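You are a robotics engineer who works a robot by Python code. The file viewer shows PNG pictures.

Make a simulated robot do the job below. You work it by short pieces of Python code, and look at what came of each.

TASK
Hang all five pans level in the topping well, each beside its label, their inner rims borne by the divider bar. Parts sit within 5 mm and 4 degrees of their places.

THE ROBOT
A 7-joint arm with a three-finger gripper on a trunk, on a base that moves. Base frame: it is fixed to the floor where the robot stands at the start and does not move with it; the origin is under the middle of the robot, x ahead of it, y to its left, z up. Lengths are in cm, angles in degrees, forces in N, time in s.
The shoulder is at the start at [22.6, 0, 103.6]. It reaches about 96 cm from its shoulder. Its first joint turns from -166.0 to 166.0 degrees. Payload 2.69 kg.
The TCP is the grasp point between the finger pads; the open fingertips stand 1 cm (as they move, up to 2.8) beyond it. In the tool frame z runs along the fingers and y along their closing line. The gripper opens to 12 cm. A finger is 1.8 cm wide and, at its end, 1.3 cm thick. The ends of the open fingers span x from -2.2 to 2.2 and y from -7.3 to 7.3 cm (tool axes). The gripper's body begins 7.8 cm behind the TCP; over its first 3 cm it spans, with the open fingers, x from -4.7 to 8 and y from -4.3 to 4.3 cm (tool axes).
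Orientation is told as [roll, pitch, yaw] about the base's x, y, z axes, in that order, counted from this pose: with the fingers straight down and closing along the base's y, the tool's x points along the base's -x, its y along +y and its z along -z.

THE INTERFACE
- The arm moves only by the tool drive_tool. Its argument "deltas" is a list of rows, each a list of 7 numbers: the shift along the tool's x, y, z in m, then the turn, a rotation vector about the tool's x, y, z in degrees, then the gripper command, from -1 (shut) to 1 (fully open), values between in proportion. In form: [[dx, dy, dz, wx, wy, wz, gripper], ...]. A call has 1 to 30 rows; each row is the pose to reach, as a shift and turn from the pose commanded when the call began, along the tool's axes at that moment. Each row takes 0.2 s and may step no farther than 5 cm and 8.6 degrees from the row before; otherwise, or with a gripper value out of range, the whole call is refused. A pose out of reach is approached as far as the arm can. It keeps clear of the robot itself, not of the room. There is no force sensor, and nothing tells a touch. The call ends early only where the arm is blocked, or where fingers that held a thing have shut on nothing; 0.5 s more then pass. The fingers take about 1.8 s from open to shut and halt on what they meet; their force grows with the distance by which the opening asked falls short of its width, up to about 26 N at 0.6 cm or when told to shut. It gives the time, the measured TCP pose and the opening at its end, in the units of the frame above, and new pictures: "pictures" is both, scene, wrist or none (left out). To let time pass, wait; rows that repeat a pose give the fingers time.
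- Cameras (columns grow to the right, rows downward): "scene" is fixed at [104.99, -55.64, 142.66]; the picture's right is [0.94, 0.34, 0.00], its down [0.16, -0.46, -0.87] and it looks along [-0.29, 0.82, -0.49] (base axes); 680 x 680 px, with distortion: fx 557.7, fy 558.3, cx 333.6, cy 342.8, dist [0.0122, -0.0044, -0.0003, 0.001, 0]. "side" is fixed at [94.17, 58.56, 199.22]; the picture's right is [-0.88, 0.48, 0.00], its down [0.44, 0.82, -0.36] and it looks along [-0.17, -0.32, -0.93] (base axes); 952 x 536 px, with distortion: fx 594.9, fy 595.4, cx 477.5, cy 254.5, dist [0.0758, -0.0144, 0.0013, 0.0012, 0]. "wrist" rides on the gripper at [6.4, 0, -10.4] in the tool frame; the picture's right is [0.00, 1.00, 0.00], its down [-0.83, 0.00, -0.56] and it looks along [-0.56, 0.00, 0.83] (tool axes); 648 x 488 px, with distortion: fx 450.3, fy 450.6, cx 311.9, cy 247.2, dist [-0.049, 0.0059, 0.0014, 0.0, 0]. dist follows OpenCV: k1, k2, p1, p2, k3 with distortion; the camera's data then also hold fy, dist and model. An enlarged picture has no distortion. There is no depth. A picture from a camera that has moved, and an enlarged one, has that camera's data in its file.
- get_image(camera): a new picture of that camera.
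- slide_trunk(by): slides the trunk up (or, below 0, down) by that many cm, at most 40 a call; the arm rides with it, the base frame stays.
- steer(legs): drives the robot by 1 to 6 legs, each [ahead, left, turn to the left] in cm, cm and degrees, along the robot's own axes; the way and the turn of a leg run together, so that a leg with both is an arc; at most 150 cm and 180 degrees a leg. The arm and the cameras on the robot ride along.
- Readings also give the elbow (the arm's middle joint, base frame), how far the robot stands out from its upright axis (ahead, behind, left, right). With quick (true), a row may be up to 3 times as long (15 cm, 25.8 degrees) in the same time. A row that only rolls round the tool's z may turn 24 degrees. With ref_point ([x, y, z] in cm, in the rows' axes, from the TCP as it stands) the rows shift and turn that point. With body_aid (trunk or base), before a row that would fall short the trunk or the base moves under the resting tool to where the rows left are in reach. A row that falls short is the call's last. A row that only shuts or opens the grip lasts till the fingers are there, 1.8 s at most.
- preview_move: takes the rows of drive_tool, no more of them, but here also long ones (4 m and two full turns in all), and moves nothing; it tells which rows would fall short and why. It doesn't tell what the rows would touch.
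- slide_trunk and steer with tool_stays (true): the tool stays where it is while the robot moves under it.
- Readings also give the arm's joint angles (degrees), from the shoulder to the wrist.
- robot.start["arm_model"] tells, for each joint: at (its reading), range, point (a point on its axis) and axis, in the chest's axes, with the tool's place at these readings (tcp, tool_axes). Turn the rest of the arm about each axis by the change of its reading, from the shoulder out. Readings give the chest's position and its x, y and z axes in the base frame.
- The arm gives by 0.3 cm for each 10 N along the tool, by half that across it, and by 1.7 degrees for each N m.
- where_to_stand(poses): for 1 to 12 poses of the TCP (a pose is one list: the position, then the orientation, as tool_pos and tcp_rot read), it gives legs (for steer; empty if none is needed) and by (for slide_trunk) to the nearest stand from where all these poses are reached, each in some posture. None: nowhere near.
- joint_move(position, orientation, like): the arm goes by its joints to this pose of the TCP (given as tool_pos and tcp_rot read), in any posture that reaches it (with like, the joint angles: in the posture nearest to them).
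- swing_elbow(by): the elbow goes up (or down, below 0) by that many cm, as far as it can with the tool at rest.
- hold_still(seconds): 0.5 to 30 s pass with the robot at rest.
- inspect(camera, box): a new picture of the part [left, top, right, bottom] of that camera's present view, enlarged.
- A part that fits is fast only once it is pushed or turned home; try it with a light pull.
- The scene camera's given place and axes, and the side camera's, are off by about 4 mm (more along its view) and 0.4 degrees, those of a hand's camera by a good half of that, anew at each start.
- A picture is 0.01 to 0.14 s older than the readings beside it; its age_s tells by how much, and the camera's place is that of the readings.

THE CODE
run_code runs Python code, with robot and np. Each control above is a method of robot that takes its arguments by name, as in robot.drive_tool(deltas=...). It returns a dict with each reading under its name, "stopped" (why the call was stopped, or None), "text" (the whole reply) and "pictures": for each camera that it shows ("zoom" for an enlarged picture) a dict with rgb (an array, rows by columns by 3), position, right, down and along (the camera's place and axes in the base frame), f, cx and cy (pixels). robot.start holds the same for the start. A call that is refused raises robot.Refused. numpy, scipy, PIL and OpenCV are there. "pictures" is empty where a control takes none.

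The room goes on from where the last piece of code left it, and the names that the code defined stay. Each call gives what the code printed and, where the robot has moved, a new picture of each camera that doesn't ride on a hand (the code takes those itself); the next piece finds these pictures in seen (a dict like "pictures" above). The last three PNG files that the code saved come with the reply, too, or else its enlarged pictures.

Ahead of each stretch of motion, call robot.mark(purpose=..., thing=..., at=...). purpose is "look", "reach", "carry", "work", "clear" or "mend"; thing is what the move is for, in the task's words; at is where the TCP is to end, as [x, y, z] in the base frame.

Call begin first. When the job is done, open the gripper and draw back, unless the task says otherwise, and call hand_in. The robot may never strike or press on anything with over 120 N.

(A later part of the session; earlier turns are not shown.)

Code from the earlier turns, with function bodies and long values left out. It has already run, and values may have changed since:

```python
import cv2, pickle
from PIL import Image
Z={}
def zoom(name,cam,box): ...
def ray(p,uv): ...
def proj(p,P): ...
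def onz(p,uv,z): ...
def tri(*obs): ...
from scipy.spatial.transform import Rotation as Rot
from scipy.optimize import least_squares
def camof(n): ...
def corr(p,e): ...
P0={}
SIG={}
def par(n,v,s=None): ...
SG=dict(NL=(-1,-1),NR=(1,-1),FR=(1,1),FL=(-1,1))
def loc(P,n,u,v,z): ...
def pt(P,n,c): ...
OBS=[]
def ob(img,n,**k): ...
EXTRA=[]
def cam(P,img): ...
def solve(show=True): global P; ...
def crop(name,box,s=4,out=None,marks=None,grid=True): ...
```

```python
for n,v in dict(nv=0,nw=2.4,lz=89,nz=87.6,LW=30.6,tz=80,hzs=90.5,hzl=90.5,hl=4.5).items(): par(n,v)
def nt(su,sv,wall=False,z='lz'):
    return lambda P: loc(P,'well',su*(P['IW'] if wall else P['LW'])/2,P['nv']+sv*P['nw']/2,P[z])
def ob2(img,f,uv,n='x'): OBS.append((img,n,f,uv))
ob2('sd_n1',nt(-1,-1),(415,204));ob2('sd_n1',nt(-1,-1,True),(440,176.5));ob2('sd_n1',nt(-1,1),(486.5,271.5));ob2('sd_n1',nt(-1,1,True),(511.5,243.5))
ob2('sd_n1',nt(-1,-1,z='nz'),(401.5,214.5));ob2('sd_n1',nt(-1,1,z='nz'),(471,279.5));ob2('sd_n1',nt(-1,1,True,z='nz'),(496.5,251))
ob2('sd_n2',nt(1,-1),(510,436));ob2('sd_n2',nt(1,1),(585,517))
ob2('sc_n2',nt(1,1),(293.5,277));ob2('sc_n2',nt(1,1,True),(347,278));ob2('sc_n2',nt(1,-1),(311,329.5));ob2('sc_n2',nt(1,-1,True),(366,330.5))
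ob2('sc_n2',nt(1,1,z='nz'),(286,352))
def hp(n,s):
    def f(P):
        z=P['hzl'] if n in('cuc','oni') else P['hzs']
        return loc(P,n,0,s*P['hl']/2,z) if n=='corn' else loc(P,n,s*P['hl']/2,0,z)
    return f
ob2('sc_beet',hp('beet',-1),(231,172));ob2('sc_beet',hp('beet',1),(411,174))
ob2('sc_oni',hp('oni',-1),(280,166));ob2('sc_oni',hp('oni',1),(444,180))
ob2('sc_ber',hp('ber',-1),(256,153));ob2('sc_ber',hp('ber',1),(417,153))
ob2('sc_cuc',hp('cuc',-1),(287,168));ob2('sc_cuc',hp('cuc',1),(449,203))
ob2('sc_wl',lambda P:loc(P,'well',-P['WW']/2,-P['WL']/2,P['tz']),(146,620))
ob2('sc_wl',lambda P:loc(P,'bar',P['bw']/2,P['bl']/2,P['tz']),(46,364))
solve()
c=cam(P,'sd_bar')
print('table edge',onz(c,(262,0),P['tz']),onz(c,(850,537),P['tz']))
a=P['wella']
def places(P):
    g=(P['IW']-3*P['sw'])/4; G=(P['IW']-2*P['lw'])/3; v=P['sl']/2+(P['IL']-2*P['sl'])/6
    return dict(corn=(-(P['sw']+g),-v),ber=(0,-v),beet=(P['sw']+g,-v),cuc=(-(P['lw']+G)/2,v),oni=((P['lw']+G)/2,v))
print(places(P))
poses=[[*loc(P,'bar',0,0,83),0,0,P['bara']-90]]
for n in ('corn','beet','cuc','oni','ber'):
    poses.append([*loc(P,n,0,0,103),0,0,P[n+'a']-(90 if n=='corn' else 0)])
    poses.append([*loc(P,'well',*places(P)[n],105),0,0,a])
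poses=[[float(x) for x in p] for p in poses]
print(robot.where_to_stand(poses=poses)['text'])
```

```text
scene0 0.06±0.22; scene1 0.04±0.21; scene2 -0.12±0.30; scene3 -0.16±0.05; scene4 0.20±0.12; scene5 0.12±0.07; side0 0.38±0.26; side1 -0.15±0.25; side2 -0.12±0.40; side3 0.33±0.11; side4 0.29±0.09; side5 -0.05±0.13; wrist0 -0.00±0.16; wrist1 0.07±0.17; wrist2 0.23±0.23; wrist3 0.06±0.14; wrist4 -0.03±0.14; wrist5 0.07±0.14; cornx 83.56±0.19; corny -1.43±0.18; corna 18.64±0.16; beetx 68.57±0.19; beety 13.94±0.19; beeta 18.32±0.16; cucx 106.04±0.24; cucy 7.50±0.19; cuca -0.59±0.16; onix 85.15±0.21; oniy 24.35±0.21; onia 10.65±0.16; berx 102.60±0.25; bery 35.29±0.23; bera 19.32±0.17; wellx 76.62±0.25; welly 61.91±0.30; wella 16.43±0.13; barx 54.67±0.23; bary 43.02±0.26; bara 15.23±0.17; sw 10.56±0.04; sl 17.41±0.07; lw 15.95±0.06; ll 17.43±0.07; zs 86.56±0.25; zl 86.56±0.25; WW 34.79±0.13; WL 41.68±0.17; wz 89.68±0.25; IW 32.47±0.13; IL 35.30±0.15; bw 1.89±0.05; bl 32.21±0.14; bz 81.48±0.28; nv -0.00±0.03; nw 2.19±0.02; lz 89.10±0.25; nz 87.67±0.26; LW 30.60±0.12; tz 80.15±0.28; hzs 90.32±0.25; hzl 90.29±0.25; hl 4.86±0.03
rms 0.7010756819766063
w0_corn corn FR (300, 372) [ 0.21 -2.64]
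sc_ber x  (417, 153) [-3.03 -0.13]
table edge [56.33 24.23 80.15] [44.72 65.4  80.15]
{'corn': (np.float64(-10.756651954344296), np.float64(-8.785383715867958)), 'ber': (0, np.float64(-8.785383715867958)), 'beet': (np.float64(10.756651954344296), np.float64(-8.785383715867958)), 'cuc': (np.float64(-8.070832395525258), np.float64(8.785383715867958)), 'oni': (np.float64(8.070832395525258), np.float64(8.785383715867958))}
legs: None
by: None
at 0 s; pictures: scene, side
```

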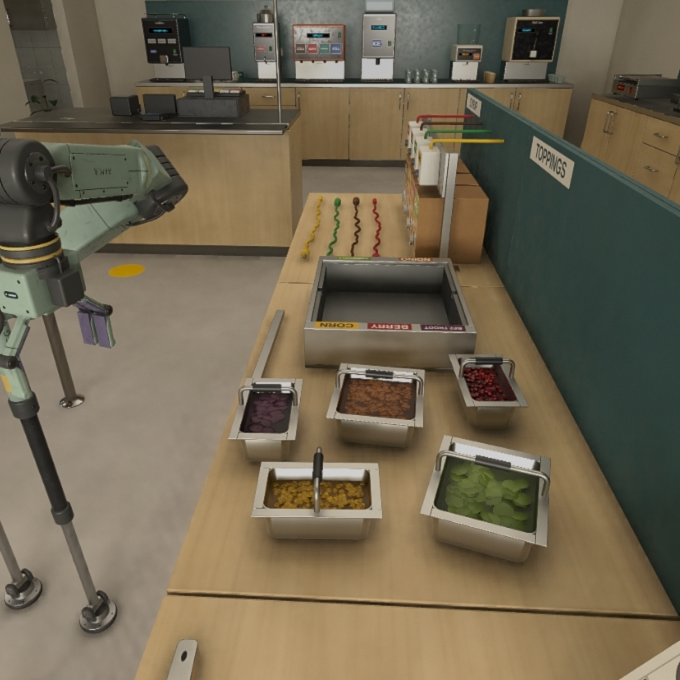

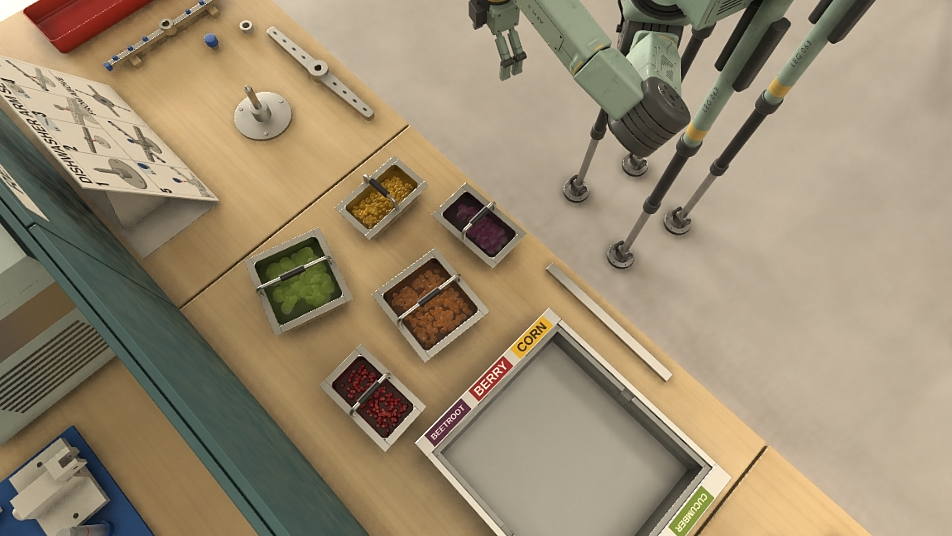

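```python
AM=robot.start['arm_model'];q0=np.array(AM['at']);RG=np.array(AM['range']);AX=np.array(AM['axis']);AX/=np.linalg.norm(AX,axis=1)[:,None];PT=np.array(AM['point'])
def rod(a,t):
    K=np.array([[0,-a[2],a[1]],[a[2],0,-a[0]],[-a[1],a[0],0]]);return np.eye(3)+np.sin(t)*K+(1-np.cos(t))*K@K
def fk(q,full=False):
    R=np.eye(3);t=np.zeros(3);pts=[];axs=[]
    for i in range(7):
        pts.append(R@PT[i]+t);axs.append(R@AX[i])
        Ri=rod(AX[i],np.radians(q[i]-q0[i]));t=R@(PT[i]-Ri@PT[i])+t;R=R@Ri
    p=R@np.array(AM['tcp'])+t;Rt=R@np.array(AM['tool_axes']).T
    return (p,Rt,np.array(pts),np.array(axs)) if full else (p,Rt)
R00=np.diag([-1.,1,-1])
def RT(rpy): return Rot.from_euler('xyz',rpy,degrees=True).as_matrix()@R00
def ik(p,R,q,it=60):
    q=np.array(q,float)
    for k in range(it):
        pp,Rt,pts,axs=fk(q,True)
        e=np.r_[p-pp,30*Rot.from_matrix(R@Rt.T).as_rotvec()]
        J=np.r_[np.cross(axs,pp-pts).T,30*axs.T]
        m=np.minimum(q-RG[:,0],RG[:,1]-q)
        g=np.where(m<20,(20-m)*np.sign(RG.mean(1)-q),0)*.003
        Ji=J.T@np.linalg.inv(J@J.T+1*np.eye(6))
        dq=np.degrees(Ji@e+(np.eye(7)-Ji@J)@g)
        dq*=min(1,10/(abs(dq).max()+1e-9))
        q=np.clip(q+dq,RG[:,0],RG[:,1])
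        if np.linalg.norm(e)<.02 and k>5: break
    return q,np.linalg.norm(e)
pp,Rt,pts,axs=fk(q0,True);print(np.linalg.norm(pts[3]-pts[1]),np.linalg.norm(pts[5]-pts[3]))
A=np.radians(P['wella']);U=np.array([np.cos(A),np.sin(A),0]);V=np.array([-np.sin(A),np.cos(A),0])
def tochest(pose,stand,dz=0):
    x,y,h=stand;Rz=Rot.from_euler('z',h,degrees=True).as_matrix()
    c=np.array([x,y,103.6+dz])+Rz@[12.7,0,0]
    return Rz.T@(np.array(pose[:3])-c),Rz.T@RT(pose[3:])
for (u,v,h) in [(18,10,16),(22,10,16),(25,10,16)]:
    s=u*U+v*V;print('stand',u,v,s)
    for ps in poses+[[*loc(P,'bar',0,0,83),0,0,P['bara']+90],[*loc(P,'corn',0,0,92),0,0,P['corna']+90]]:
        p,R=tochest(ps,(s[0],s[1],h));q,e=ik(p,R,q0,150)
        print(np.array(ps),q.round(),round(e,2),'elbow',fk(q,True)[2][3].round())
for idx in ([0,2,3,4,7,8,9,10],[1,2,5,6],[1,2,3,4,5,6,7,8,9,10],[0,8]):
    print(idx,robot.where_to_stand(poses=[poses[i] for i in idx])['text'])
```

```text
36.16798999115102 36.17295398498718
stand 18 10 [14.44 14.68  0.  ]
[ 54.67  43.02  83.     0.     0.   -74.77] [-104.   79.   80.  144.   89.  105.  172.] 31.36 elbow [ 5. 35. -6.]
[ 83.56  -1.43 103.     0.     0.   -71.36] [ -3. 104.  70.  87.  77. 110. 172.] 3.72 elbow [45. -1. 10.]
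[ 68.79  50.44 105.     0.     0.    16.43] [-79. 103.  62. 103.  70. 113. 148.] 0.01 elbow [20. 33. 10.]
[ 68.57  13.94 103.     0.     0.    18.32] [-43. 114.  62. 124.  55.  98.  88.] 0.0 elbow [36. 20. 16.]
[ 89.42  56.53 105.     0.     0.    16.43] [-43. 108.  78.  48.  84. 111. 172.] 0.01 elbow [37. 21. 12.]
[106.04   7.5  103.     0.     0.    -0.59] [ 25. 108.  97.   3.  82. 106. 168.] 1.97 elbow [ 39. -18.  11.]
[ 66.39  68.05 105.     0.     0.    16.43] [-81. 106.  71.  76.  78. 112. 172.] 4.14 elbow [19. 33. 11.]
[ 85.15  24.35 103.     0.     0.    10.65] [-39. 110.  74.  94.  68. 103. 125.] 0.0 elbow [38. 18. 13.]
[ 81.87  72.62 105.     0.     0.    16.43] [-40. 110.  86.  13.  89. 109. 172.] 17.42 elbow [38. 19. 12.]
[102.6   35.29 103.     0.     0.    19.32] [-11. 109.  89.  27.  82. 107. 159.] 0.01 elbow [44.  3. 12.]
[ 79.1   53.48 105.     0.     0.    16.43] [-63. 105.  69.  81.  77. 112. 156.] 0.01 elbow [28. 29. 11.]
[ 54.67  43.02  83.     0.     0.   105.23] [-107.   99.   87.  144.   82.   85.   54.] 0.01 elbow [ 3. 35.  6.]
[ 83.56  -1.43  92.     0.     0.   108.64] [ -7. 121. 101.  95.  60.  78.   5.] 0.01 elbow [41.  0. 18.]
stand 22 10 [18.27 15.82  0.  ]
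[ 54.67  43.02  83.     0.     0.   -74.77] [-111.   75.   79.  147.   88.  109.  172.] 33.47 elbow [ 1. 34. -8.]
[ 83.56  -1.43 103.     0.     0.   -71.36] [ -5. 106.  71.  93.  72. 107. 172.] 0.7 elbow [44. -0. 11.]
[ 68.79  50.44 105.     0.     0.    16.43] [-84. 102.  60. 109.  67. 113. 147.] 0.01 elbow [16. 34.  9.]
[ 68.57  13.94 103.     0.     0.    18.32] [-44. 114.  58. 129.  51.  97.  83.] 0.0 elbow [35. 20. 17.]
[ 89.42  56.53 105.     0.     0.    16.43] [-52. 107.  75.  63.  81. 111. 165.] 0.0 elbow [34. 25. 12.]
[106.04   7.5  103.     0.     0.    -0.59] [ 12. 110.  92.  30.  78. 106. 152.] 0.0 elbow [ 42. -11.  12.]
[ 66.39  68.05 105.     0.     0.    16.43] [-88. 105.  69.  83.  76. 112. 172.] 3.36 elbow [15. 34. 11.]
[ 85.15  24.35 103.     0.     0.    10.65] [-43. 110.  71. 102.  66. 103. 120.] 0.0 elbow [37. 20. 14.]
[ 81.87  72.62 105.     0.     0.    16.43] [-55. 108.  80.  40.  86. 111. 172.] 10.88 elbow [32. 26. 12.]
[102.6   35.29 103.     0.     0.    19.32] [-23. 109.  84.  52.  78. 106. 146.] 0.01 elbow [42. 10. 12.]
[ 79.1   53.48 105.     0.     0.    16.43] [-69. 104.  67.  90.  75. 113. 153.] 0.01 elbow [25. 31. 10.]
[ 54.67  43.02  83.     0.     0.   105.23] [-115.   97.   85.  147.   82.   87.   56.] 2.17 elbow [-2. 34.  4.]
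[ 83.56  -1.43  92.     0.     0.   108.64] [ -8. 123.  99. 102.  59.  76.  -0.] 0.01 elbow [41.  1. 19.]
stand 25 10 [21.15 16.66  0.  ]
[ 54.67  43.02  83.     0.     0.   -74.77] [-116.   73.   78.  147.   88.  112.  172.] 36.37 elbow [ -2.  32. -10.]
[ 83.56  -1.43 103.     0.     0.   -71.36] [ -5. 108.  71.  98.  69. 106. 169.] 0.0 elbow [44. -0. 12.]
[ 68.79  50.44 105.     0.     0.    16.43] [-89. 102.  57. 114.  64. 114. 146.] 0.02 elbow [14. 35.  9.]
[ 68.57  13.94 103.     0.     0.    18.32] [-44. 115.  55. 132.  48.  95.  79.] 0.0 elbow [35. 20. 17.]
[ 89.42  56.53 105.     0.     0.    16.43] [-57. 106.  72.  72.  79. 111. 161.] 0.01 elbow [31. 27. 11.]
[106.04   7.5  103.     0.     0.    -0.59] [  5. 111.  89.  47.  75. 105. 143.] 0.0 elbow [43. -6. 13.]
[ 66.39  68.05 105.     0.     0.    16.43] [-92. 105.  68.  88.  75. 112. 172.] 3.05 elbow [12. 35. 11.]
[ 85.15  24.35 103.     0.     0.    10.65] [-45. 110.  69. 108.  64. 102. 116.] 0.0 elbow [36. 21. 14.]
[ 81.87  72.62 105.     0.     0.    16.43] [-63. 107.  77.  52.  84. 111. 172.] 8.2 elbow [28. 29. 12.]
[102.6   35.29 103.     0.     0.    19.32] [-29. 109.  82.  63.  76. 106. 140.] 0.0 elbow [41. 13. 12.]
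[ 79.1   53.48 105.     0.     0.    16.43] [-74. 104.  65.  96.  72. 113. 151.] 0.01 elbow [23. 32. 10.]
[ 54.67  43.02  83.     0.     0.   105.23] [-121.   94.   84.  147.   82.   89.   59.] 5.33 elbow [-6. 32.  3.]
[ 83.56  -1.43  92.     0.     0.   108.64] [ -8. 123.  97. 106.  60.  76.  -5.] 0.01 elbow [41.  1. 19.]
[0, 2, 3, 4, 7, 8, 9, 10] legs: None
by: None
[1, 2, 5, 6] legs: [[37.5, 22.5, 0.0]]
by: 0.0
[1, 2, 3, 4, 5, 6, 7, 8, 9, 10] legs: [[37.5, 30.0, 0.0]]
by: 0.0
[0, 8] legs: [[7.5, 60.0, 0.0]]
by: 0.0
at 0 s; pictures: scene, side
```

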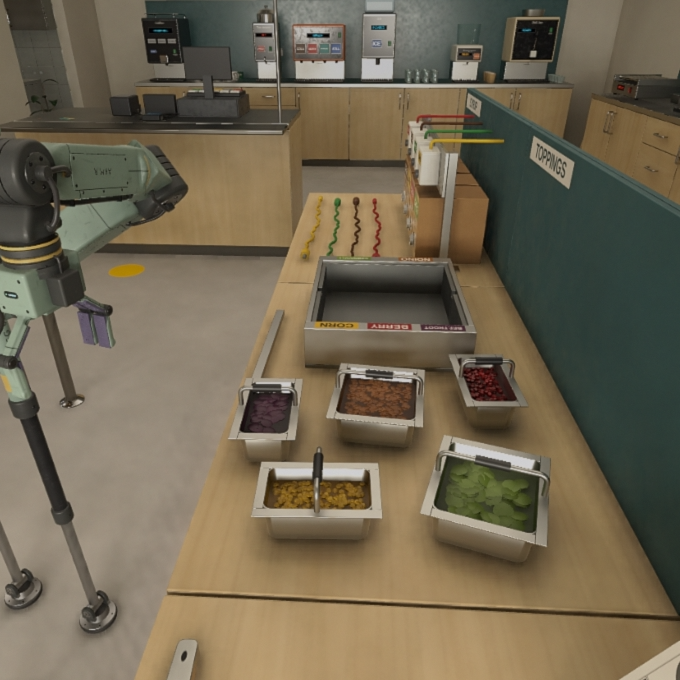

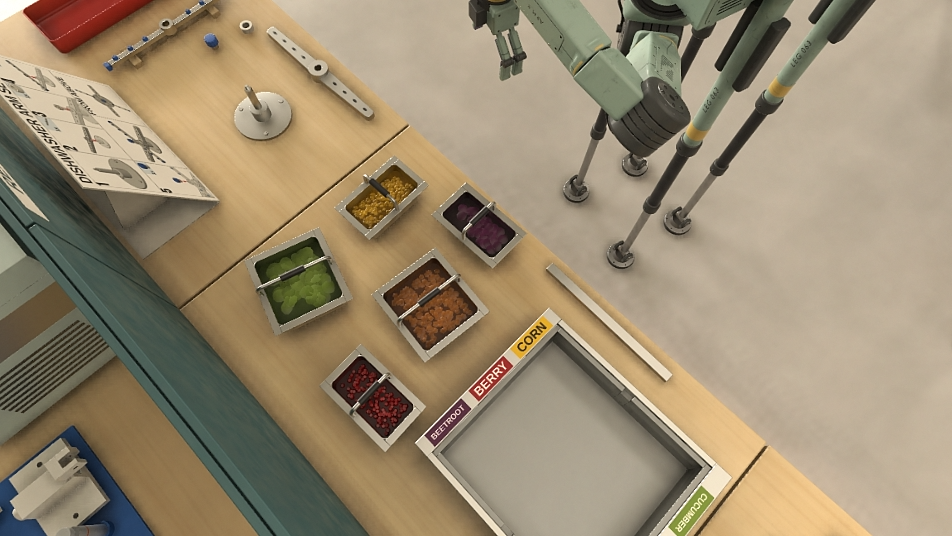

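```python
CMD=dict(p=np.array([52.5,-10.02,105.8]),R=RT([0,0,0]),g=1.0,yaw=0.0,rp=np.zeros(2))
LOG=[]
def G(w): return w/6-1
def plan(wps,vmax=4.0,acc=1.3,rad=4.0,vend=None):
    """wps: (pos,yaw,grip[,roll/pitch]); rounded corners, ramped speed"""
    W=[np.r_[CMD['p'],CMD['yaw'],CMD['g'],CMD['rp']]]
    for w in wps: W.append(np.r_[w[0],w[1],w[2],w[3] if len(w)>3 else W[-1][5:]])
    def dist(a,b): return max(np.linalg.norm((a-b)[:3]),abs(a[3]-b[3])*.55,1e-6)
    pts=[W[0]]
    for i in range(1,len(W)-1):
        d0,d1=dist(W[i-1],W[i]),dist(W[i],W[i+1]);r=rad[i-1] if hasattr(rad,'__len__') else rad
        a=W[i]+(W[i-1]-W[i])*min(r/d0,.5);b=W[i]+(W[i+1]-W[i])*min(r/d1,.5)
        pts+=list(np.linspace(pts[-1],a,40)[1:])
        pts+=[(1-t)**2*a+2*t*(1-t)*W[i]+t*t*b for t in np.linspace(0,1,20)[1:]]
    pts+=list(np.linspace(pts[-1],W[-1],40)[1:]);pts=np.array(pts)
    s=np.r_[0,np.cumsum([dist(a,b) for a,b in zip(pts,pts[1:])])]
    ss=np.linspace(0,s[-1],2001);m=(ss[1:]+ss[:-1])/2
    v=np.minimum(vmax,np.minimum(np.sqrt(2*acc*m),np.sqrt(2*(vend or acc)*(s[-1]-m))))
    t=np.r_[0,np.cumsum(np.diff(ss)/v)];n=max(1,int(np.ceil(t[-1])))
    si=np.interp(np.arange(1,n+1)/n*t[-1],t,ss)
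    return np.stack([np.interp(si,s,pts[:,k]) for k in range(7)],1)
def rows_of(T):
    return [[*map(float,CMD['R'].T@(x[:3]-CMD['p'])/100),*map(float,Rot.from_matrix(CMD['R'].T@RTx(x)).as_rotvec(degrees=True)),float(np.clip(x[4],-1,1))] for x in T]
def RTx(x): return Rot.from_rotvec(np.r_[x[5:7],0],degrees=True).as_matrix()@RT([0,0,x[3]])
def brief(r): print({k:r.get(k) for k in('stopped','clock','tool_pos','tcp_rot','width','joint angles','elbow','chest position')})
def run(T,pictures='none'):
    global last
    for i in range(0,len(T),30):
        part=T[i:i+30];last=robot.drive_tool(deltas=rows_of(part),pictures=pictures)
        x=part[-1];CMD.update(p=x[:3].copy(),R=RTx(x),g=x[4],yaw=x[3],rp=x[5:7].copy())
        LOG.append((x.copy(),last['tool_pos'],last['tcp_rot']))
        if last['stopped']: print(last['text']);raise RuntimeError('stopped')
    print('cmd',CMD['p'],round(CMD['yaw'],2),len(T),'rows');brief(last);return last
def prev(T): print(len(T),robot.preview_move(deltas=rows_of(T[:30] if len(T)<=30 else T[np.linspace(0,len(T)-1,30).astype(int)]))['text'])
def snap(name,c='wrist'):
    p=robot.get_image(camera=c)['pictures'][c];Z[name]=p;Image.fromarray(p['rgb']).save(name+'.png');return p
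def mark(pu,th,at): robot.mark(purpose=pu,thing=th,at=[round(float(x),2) for x in at])
yb=P['bara']+90
T=plan([(loc(P,'bar',0,-3,98),yb,G(5)),(loc(P,'bar',0,0,90),yb,G(5))],vmax=4.4,rad=6)
pv=robot.preview_move(deltas=rows_of(T));print(len(T),pv['text'])
```

```text
19 every row is in reach
at 0 s; pictures: scene, side
```

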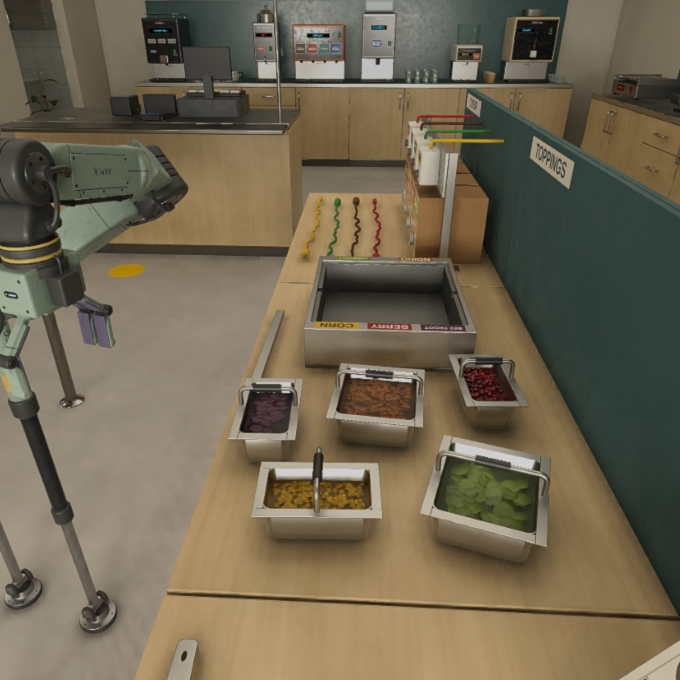

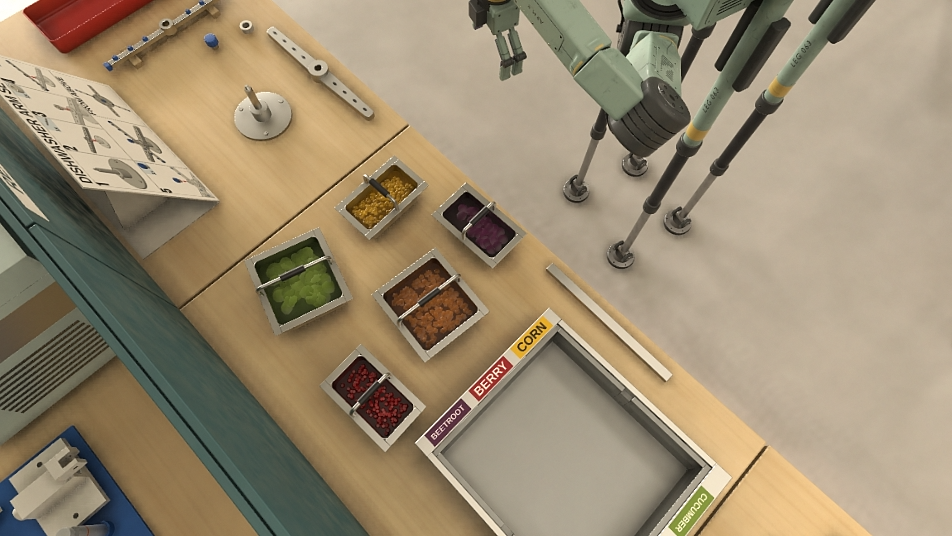

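```python
mark('reach','divider bar',loc(P,'bar',0,0,83.2))
run(T)
snap('w1')
```

```text
cmd [54.67 43.02 90.  ] 105.23 19 rows
{'stopped': None, 'clock': 4.2, 'tool_pos': [54.67, 42.95, 89.98], 'tcp_rot': [0.0, 0.1, 105.3], 'width': 5.01, 'joint angles': [-100.8, 99.0, 84.0, 93.6, 80.6, 95.3, 81.0], 'elbow': [19.21, 35.66, 109.64], 'chest position': [12.57, 0.07, 103.63]}
at 4 s; pictures: scene, side, w1.png
```

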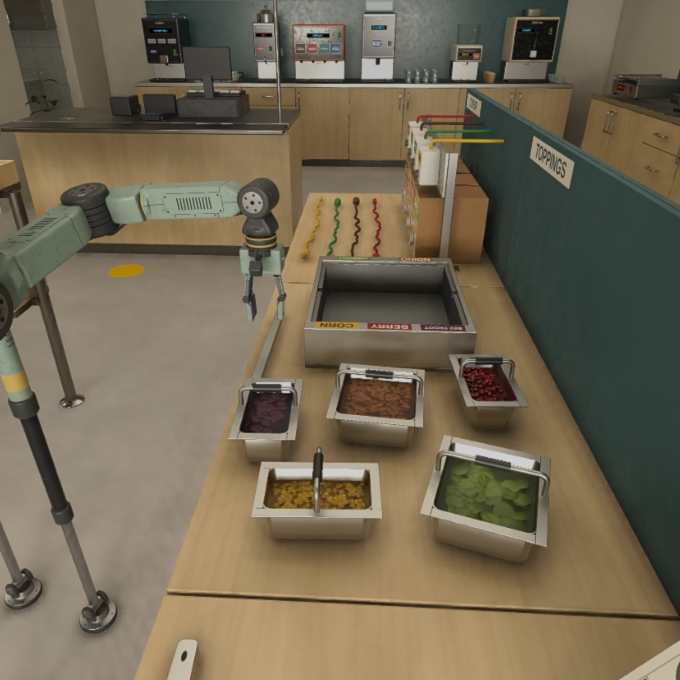

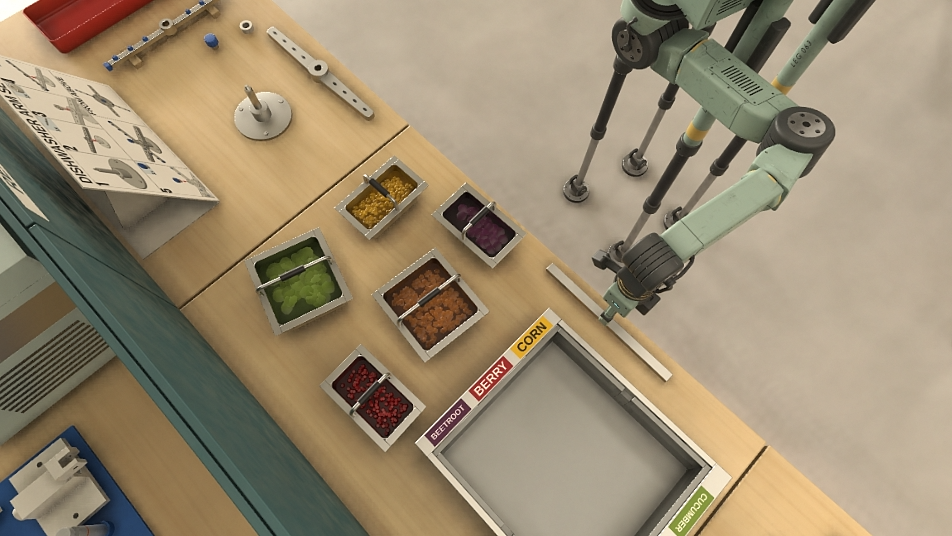

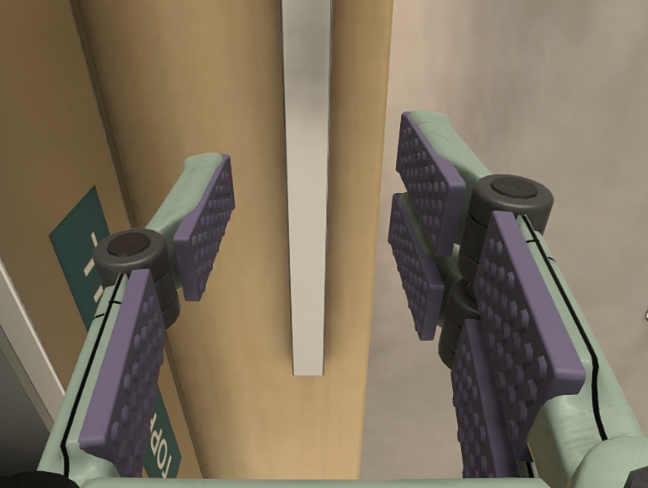

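```python
zoom('w1z','wrist',[160,80,480,400])
zoom('sc_g1','scene',[215,235,315,335])
c=cam(P,'w1z')
m=proj(c,[pt(P,'bar','FL'),pt(P,'bar','FR'),loc(P,'bar',-P['bw']/2,0,P['bz']),loc(P,'bar',P['bw']/2,0,P['bz'])]);print(m)
def tool(r,X): return np.array(r['tool_pos'])+np.atleast_2d(X)@RT(r['tcp_rot']).T
tips=[(.9,-2.5,2.6),(-.9,-2.5,2.6),(2.2,2.5,2.6),(.4,2.5,2.6),(-.4,2.5,2.6),(-2.2,2.5,2.6)]
m2=proj(c,tool(last,tips));print(m2)
crop('w1z',(100,20,560,488),2,'a',np.r_[m,m2])
m3=proj(cam(P,'sc_g1'),tool(last,tips));print(m3)
crop('sc_g1',(170,380,520,640),3,'b',m3)
r1=last
```

```text
w1z 1.51 times; it has an f, cx and cy of its own 677.8 311.4 255.3 (488, 648, 3)
sc_g1 6.80 times; it has an f, cx and cy of its own 3790.8 806.4 732.3 (680, 680, 3)
[[332.29 455.55]
 [286.54 455.38]
 [344.53  73.61]
 [277.34  73.3 ]]
[[187.49 122.93]
 [195.71 201.27]
 [443.28  59.7 ]
 [433.51 146.63]
 [429.6  181.37]
 [421.64 252.18]]
[[428.57 576.67]
 [437.41 551.76]
 [266.97 589.83]
 [277.93 564.58]
 [282.71 553.57]
 [293.28 529.24]]
at 4 s; pictures: sc_g1.png, a.png, b.png
```

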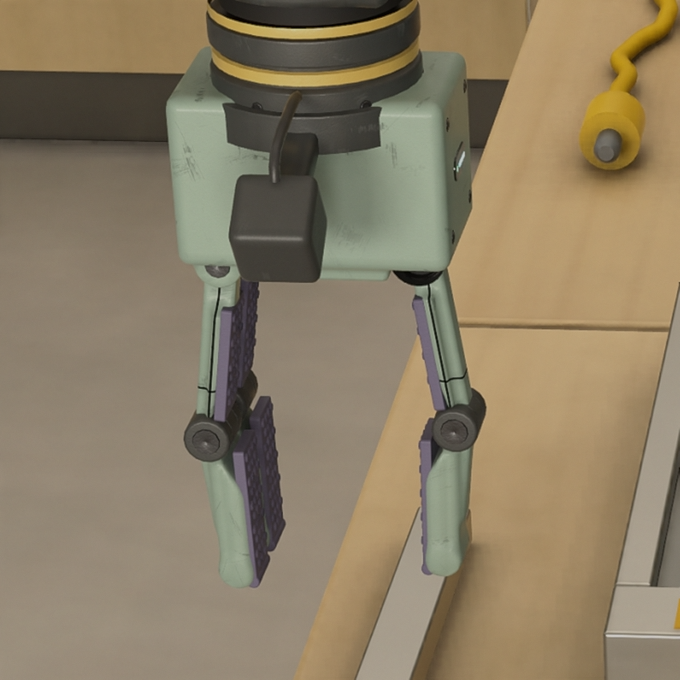

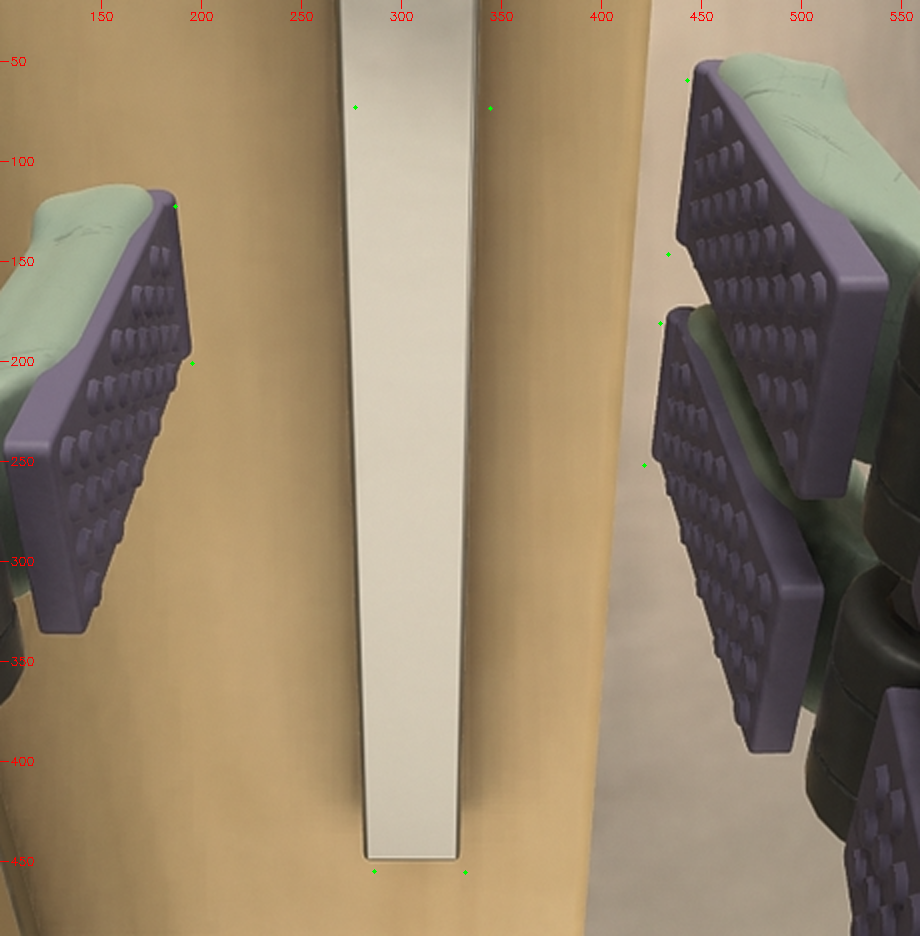

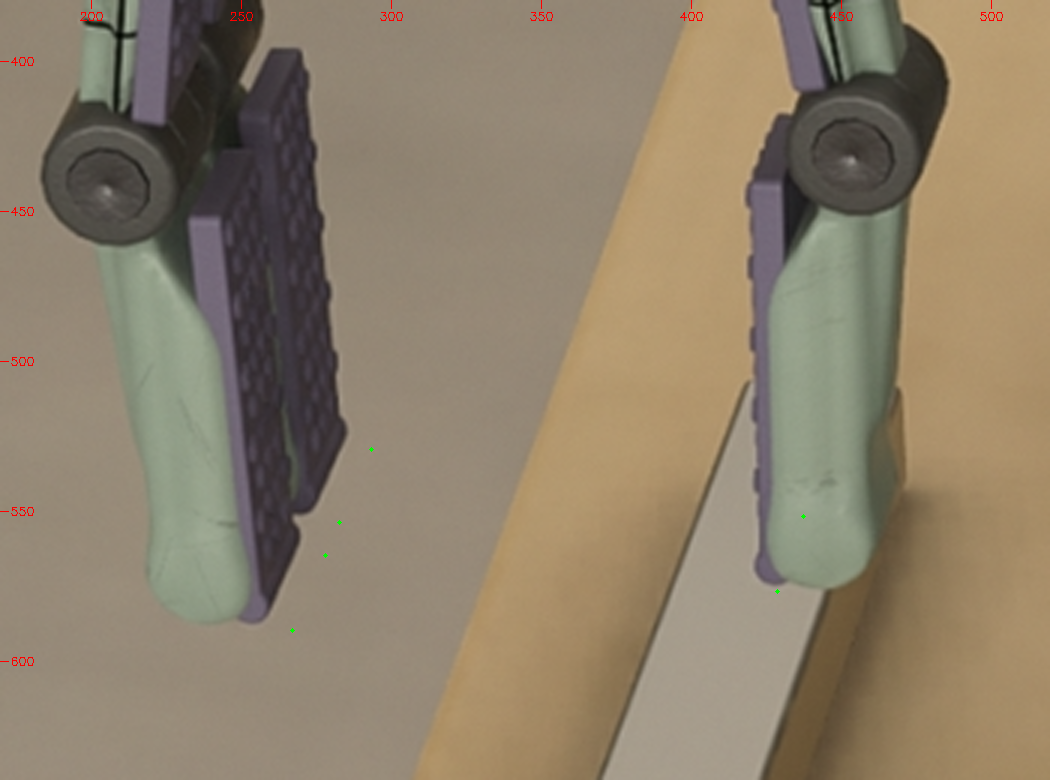

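```python
POSE={'w0_corn':'k0','w1z':'k1','w1':'k1'}
def newpose(k):
    for i in range(6): par(f'{k}_{i}',0.,[.05,.05,.04,.08,.08,.08][i])
newpose('k0');newpose('k1')
def cam(P,img):
    e=np.array([P[camof(img)+str(i)] for i in range(6)])
    if img in POSE and POSE[img]+'_0' in P: e=e+[P[f'{POSE[img]}_{i}'] for i in range(6)]
    return corr(Z[img],e)
par('tz5',2.5,.3);par('ty5',2.52,.05);par('tz12',1.0,.08)
def tip(r,x,s,ky='ty5',kz='tz5'): return lambda P: tool(r,[x,s*(P[ky] if ky else 6.02),P[kz]])[0]
for (x,s),uv in zip([(.9,-1),(-.9,-1),(2.2,1),(.4,1),(-.4,1),(-2.2,1)],[(186,116),(195,197),(446,51),(437,140),(433,175),(425,248)]): ob2('w1z',tip(r1,x,s),uv)
for (x,s),uv in zip([(.9,-1),(2.2,1),(.4,1),(-.4,1),(-2.2,1)],[(421,572),(258,586),(269,560),(274,549),(285,524)]): ob2('sc_g1',tip(r1,x,s),uv)
for x,uv in zip([2.2,.4,-.4,-2.2],[(329,511),(397,525),(425,531),(495,545)]): ob2('sc_grip',tip(robot.start,x,1,None,'tz12'),uv)
ob('w1z','bar',FL=(328.5,448.5),FR=(281.5,448.5))
def lineobs(img,f1,f2,uv):
    def f(P):
        a,b=proj(cam(P,img),[f1(P),f2(P)]);d=(b-a)/np.linalg.norm(b-a);w=np.array(uv)-a
        return [(d[0]*w[1]-d[1]*w[0])/1.2]
    EXTRA.append(f)
for s,uv in ((-1,(338,73)),(1,(270,73))):
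    lineobs('w1z',lambda P,s=s:loc(P,'bar',s*P['bw']/2,0,P['bz']),lambda P,s=s:loc(P,'bar',s*P['bw']/2,10,P['bz']),uv)
solve()
```

```text
scene0 0.05±0.15; scene1 0.27±0.10; scene2 -0.27±0.14; scene3 -0.17±0.05; scene4 0.33±0.06; scene5 0.17±0.05; side0 0.10±0.19; side1 -0.07±0.22; side2 -0.08±0.21; side3 0.31±0.10; side4 0.30±0.08; side5 0.09±0.07; wrist0 0.00±0.06; wrist1 0.09±0.08; wrist2 0.45±0.10; wrist3 0.01±0.12; wrist4 -0.17±0.13; wrist5 0.15±0.11; cornx 83.76±0.08; corny -1.56±0.06; corna 18.50±0.12; beetx 68.80±0.05; beety 13.85±0.07; beeta 18.18±0.11; cucx 106.30±0.11; cucy 7.32±0.08; cuca -0.72±0.11; onix 85.42±0.06; oniy 24.24±0.09; onia 10.52±0.11; berx 102.91±0.07; bery 35.15±0.12; bera 19.19±0.13; wellx 76.96±0.04; welly 61.86±0.14; wella 16.30±0.08; barx 54.93±0.04; bary 43.00±0.10; bara 15.08±0.12; sw 10.57±0.03; sl 17.43±0.04; lw 15.97±0.04; ll 17.45±0.05; zs 86.36±0.10; zl 86.36±0.10; WW 34.83±0.08; WL 41.72±0.10; wz 89.47±0.11; IW 32.51±0.06; IL 35.34±0.10; bw 1.92±0.03; bl 32.26±0.09; bz 81.21±0.13; nv -0.00±0.03; nw 2.19±0.02; lz 88.89±0.11; nz 87.46±0.11; LW 30.64±0.06; tz 79.92±0.13; hzs 90.11±0.10; hzl 90.10±0.10; hl 4.86±0.03; k0_0 -0.01±0.05; k0_1 -0.00±0.05; k0_2 0.01±0.04; k0_3 0.03±0.08; k0_4 -0.01±0.07; k0_5 0.01±0.07; k1_0 0.01±0.04; k1_1 0.01±0.05; k1_2 0.00±0.04; k1_3 -0.03±0.08; k1_4 -0.02±0.08; k1_5 0.02±0.08; tz5 2.70±0.09; ty5 2.52±0.01; tz12 0.97±0.08
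rms 0.6967893326291115
w0_corn corn FR (300, 372) [ 0.29 -2.67]
sc_ber x  (417, 153) [-3.01 -0.07]
at 4 s; pictures: none, as the robot has not moved
```

```python
yb=P['bara']+90
g=loc(P,'bar',0,0,83.0)+[0,.03,0]
mark('reach','divider bar',g)
T=plan([(g,yb,G(3.8))],vmax=2.5,acc=.9)
x=T[-1].copy();x[4]=-1
run(np.r_[T,[x]])
snap('w2');zoom('sc_g2','scene',[215,280,315,380])
r2=last
```

```text
cmd [54.93 43.03 83.  ] 105.08 7 rows
{'stopped': None, 'clock': 6.4, 'tool_pos': [54.93, 42.97, 83.08], 'tcp_rot': [0.1, 0.1, 105.3], 'width': 2.03, 'joint angles': [-100.7, 94.1, 89.6, 95.1, 85.8, 90.1, 80.3], 'elbow': [19.57, 35.84, 106.33], 'chest position': [12.57, 0.07, 103.63]}
sc_g2 6.80 times; it has an f, cx and cy of its own 3790.8 806.4 426.7 (680, 680, 3)
at 6 s; pictures: scene, side, w2.png, sc_g2.png
```

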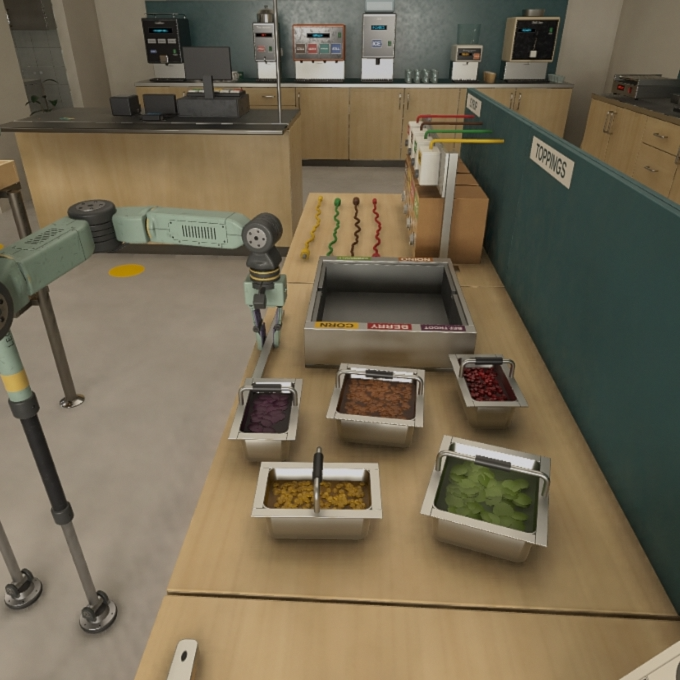

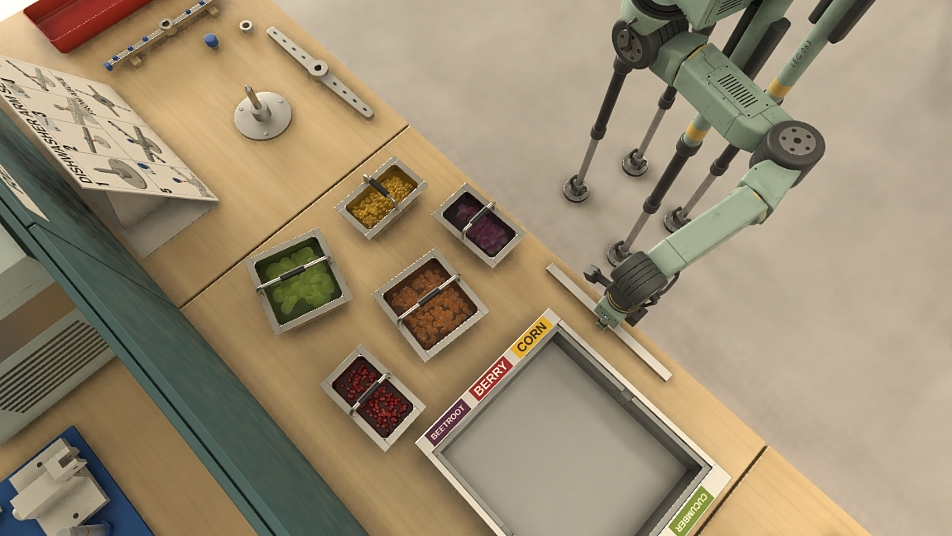

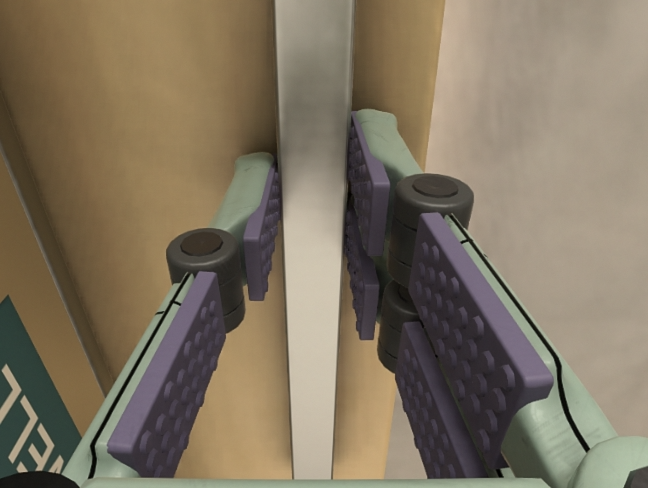

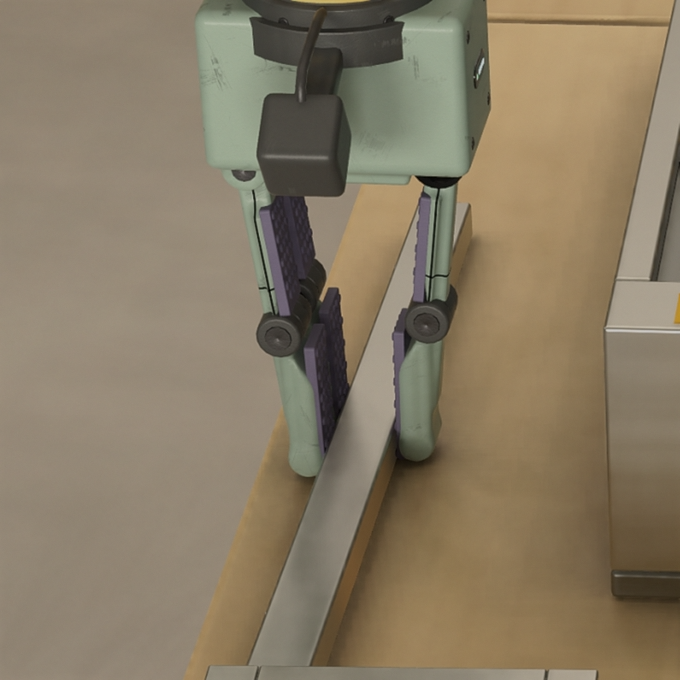

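```python
A=np.radians(P['wella']);U=np.array([np.cos(A),np.sin(A),0]);V=np.array([-np.sin(A),np.cos(A),0])
c=cam(P,'sd_well');print('back edge u',onz(c,(0,430),80)@U,onz(c,(88,537),80)@U)
wc=loc(P,'well',0,0,0);print(wc@U,wc@V)
mark('carry','divider bar',loc(P,'well',0,0,90.6))
T=plan([(CMD['p']+[0,0,15],CMD['yaw'],-1),(np.array([wc@U-24.5,wc@V-10.5,100]),180,-1)],vmax=4.2,rad=5)
pv=robot.preview_move(deltas=rows_of(T));print(len(T),pv['text'])
assert 'every row' in pv['text']
run(T)
s=24*U+10.5*V;th=A
leg=Rot.from_euler('z',-th/2).apply(s)*(th/2)/np.sin(th/2);print(s,leg)
assert last['width']>1.5
last=robot.steer(legs=[[float(leg[0]),float(leg[1]),float(P['wella'])]]);print(last['text'])
snap('w3')
```

```text
back edge u 125.38840397897668 125.55706875350474
91.23382132672546 37.77437741429841
16 every row is in reach
clock: 7.9
tool_pos: [55.38, 42.37, 96.24]
tcp_rot: [-0.1, 0.1, 107.3]
width: 0.0
joint angles: [-98.9, 104.0, 80.1, 89.7, 75.8, 99.6, 79.5]
elbow: [20.57, 35.24, 113.06]
joints allow a turn about the tool's z of: [90.0, -110.0]
trunk travel left (down, up): [-61.3, 0.0]
robot x, y, heading: [-0.22, -0.03, -0.2]
stands out: [60.2, 30.6, 47.4, 30.6]
chest position: [12.58, 0.09, 103.62]
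chest axes: [[1.0, 0.0, -0.0001], [0.0, 1.0, -0.0002], [0.0001, 0.0002, 1.0]]
stopped in row 5: the held thing left the tool; the commanded pose is now the measured one
Traceback (most recent call last):
  File "code16", line 9, in <module>
    run(T)
    ~~~^^^
  File "code11", line 33, in run
    if last['stopped']: print(last['text']);raise RuntimeError('stopped')
                                            ^^^^^^^^^^^^^^^^^^^^^^^^^^^^^
RuntimeError: stopped
at 8 s; pictures: scene, side
```

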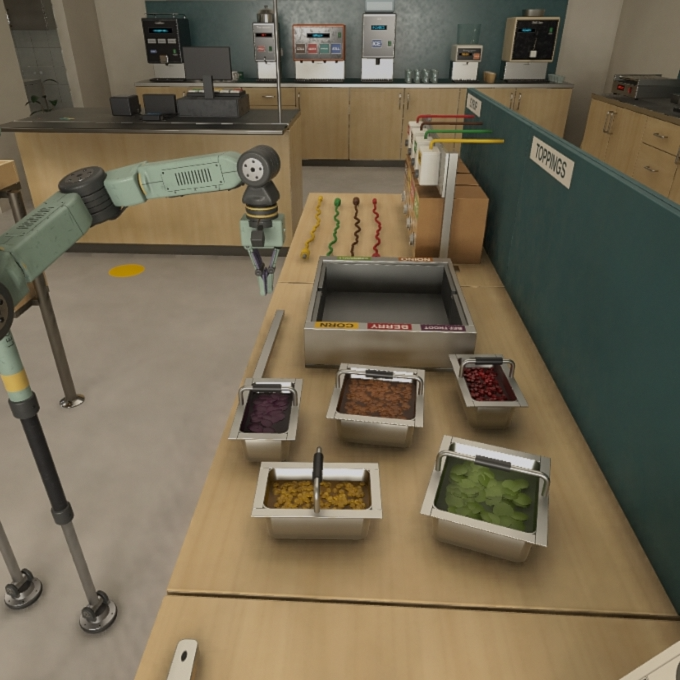

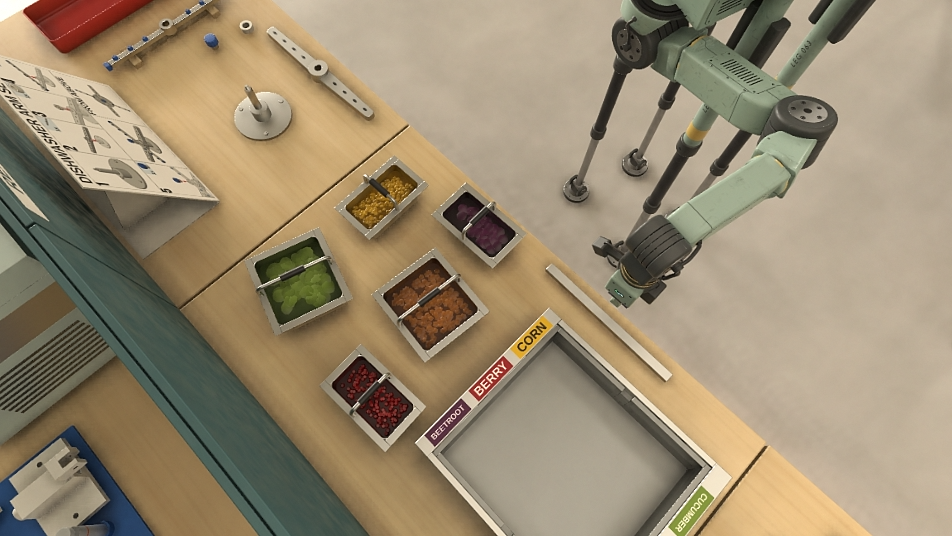

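```python
r3=last
CMD.update(p=np.array(last['tool_pos'],float),R=RT(last['tcp_rot']),yaw=last['tcp_rot'][2],g=-1.,rp=np.zeros(2))
zoom('sd_bar2','side',[520,250,700,395]);snap('w3');zoom('sc_g3','scene',[215,280,315,380])
def box(P,n,w,l,z0,z1,vs=(-1,1)): return [loc(P,n,su*w/2,sv*l/2,z) for su in(-1,1) for sv in vs for z in (z0,z1)]
tips=[(.9,-1,2.7),(-.9,-1,2.7),(2.2,1,2.7),(.4,1,2.7)]
crop('w2',(200,80,440,300),4,'a',proj(cam(P,'w2'),np.r_[tool(r2,tips)]))
crop('sc_g2',(250,380,470,560),5,'b',proj(cam(P,'sc_g2'),np.r_[tool(r2,tips),box(P,'bar',P['bw'],8,P['tz'],P['bz'],(-1,))]))
Image.fromarray(np.r_[Z['sd_bar']['rgb'],Z['sd_bar2']['rgb']]).save('c.png')
```

```text
sd_bar2 3.72 times; it has an f, cx and cy of its own 2214.8 -12.2 16.8 (537, 952, 3)
sc_g3 6.80 times; it has an f, cx and cy of its own 3790.8 806.4 426.7 (680, 680, 3)
at 8 s; pictures: a.png, b.png, c.png
```

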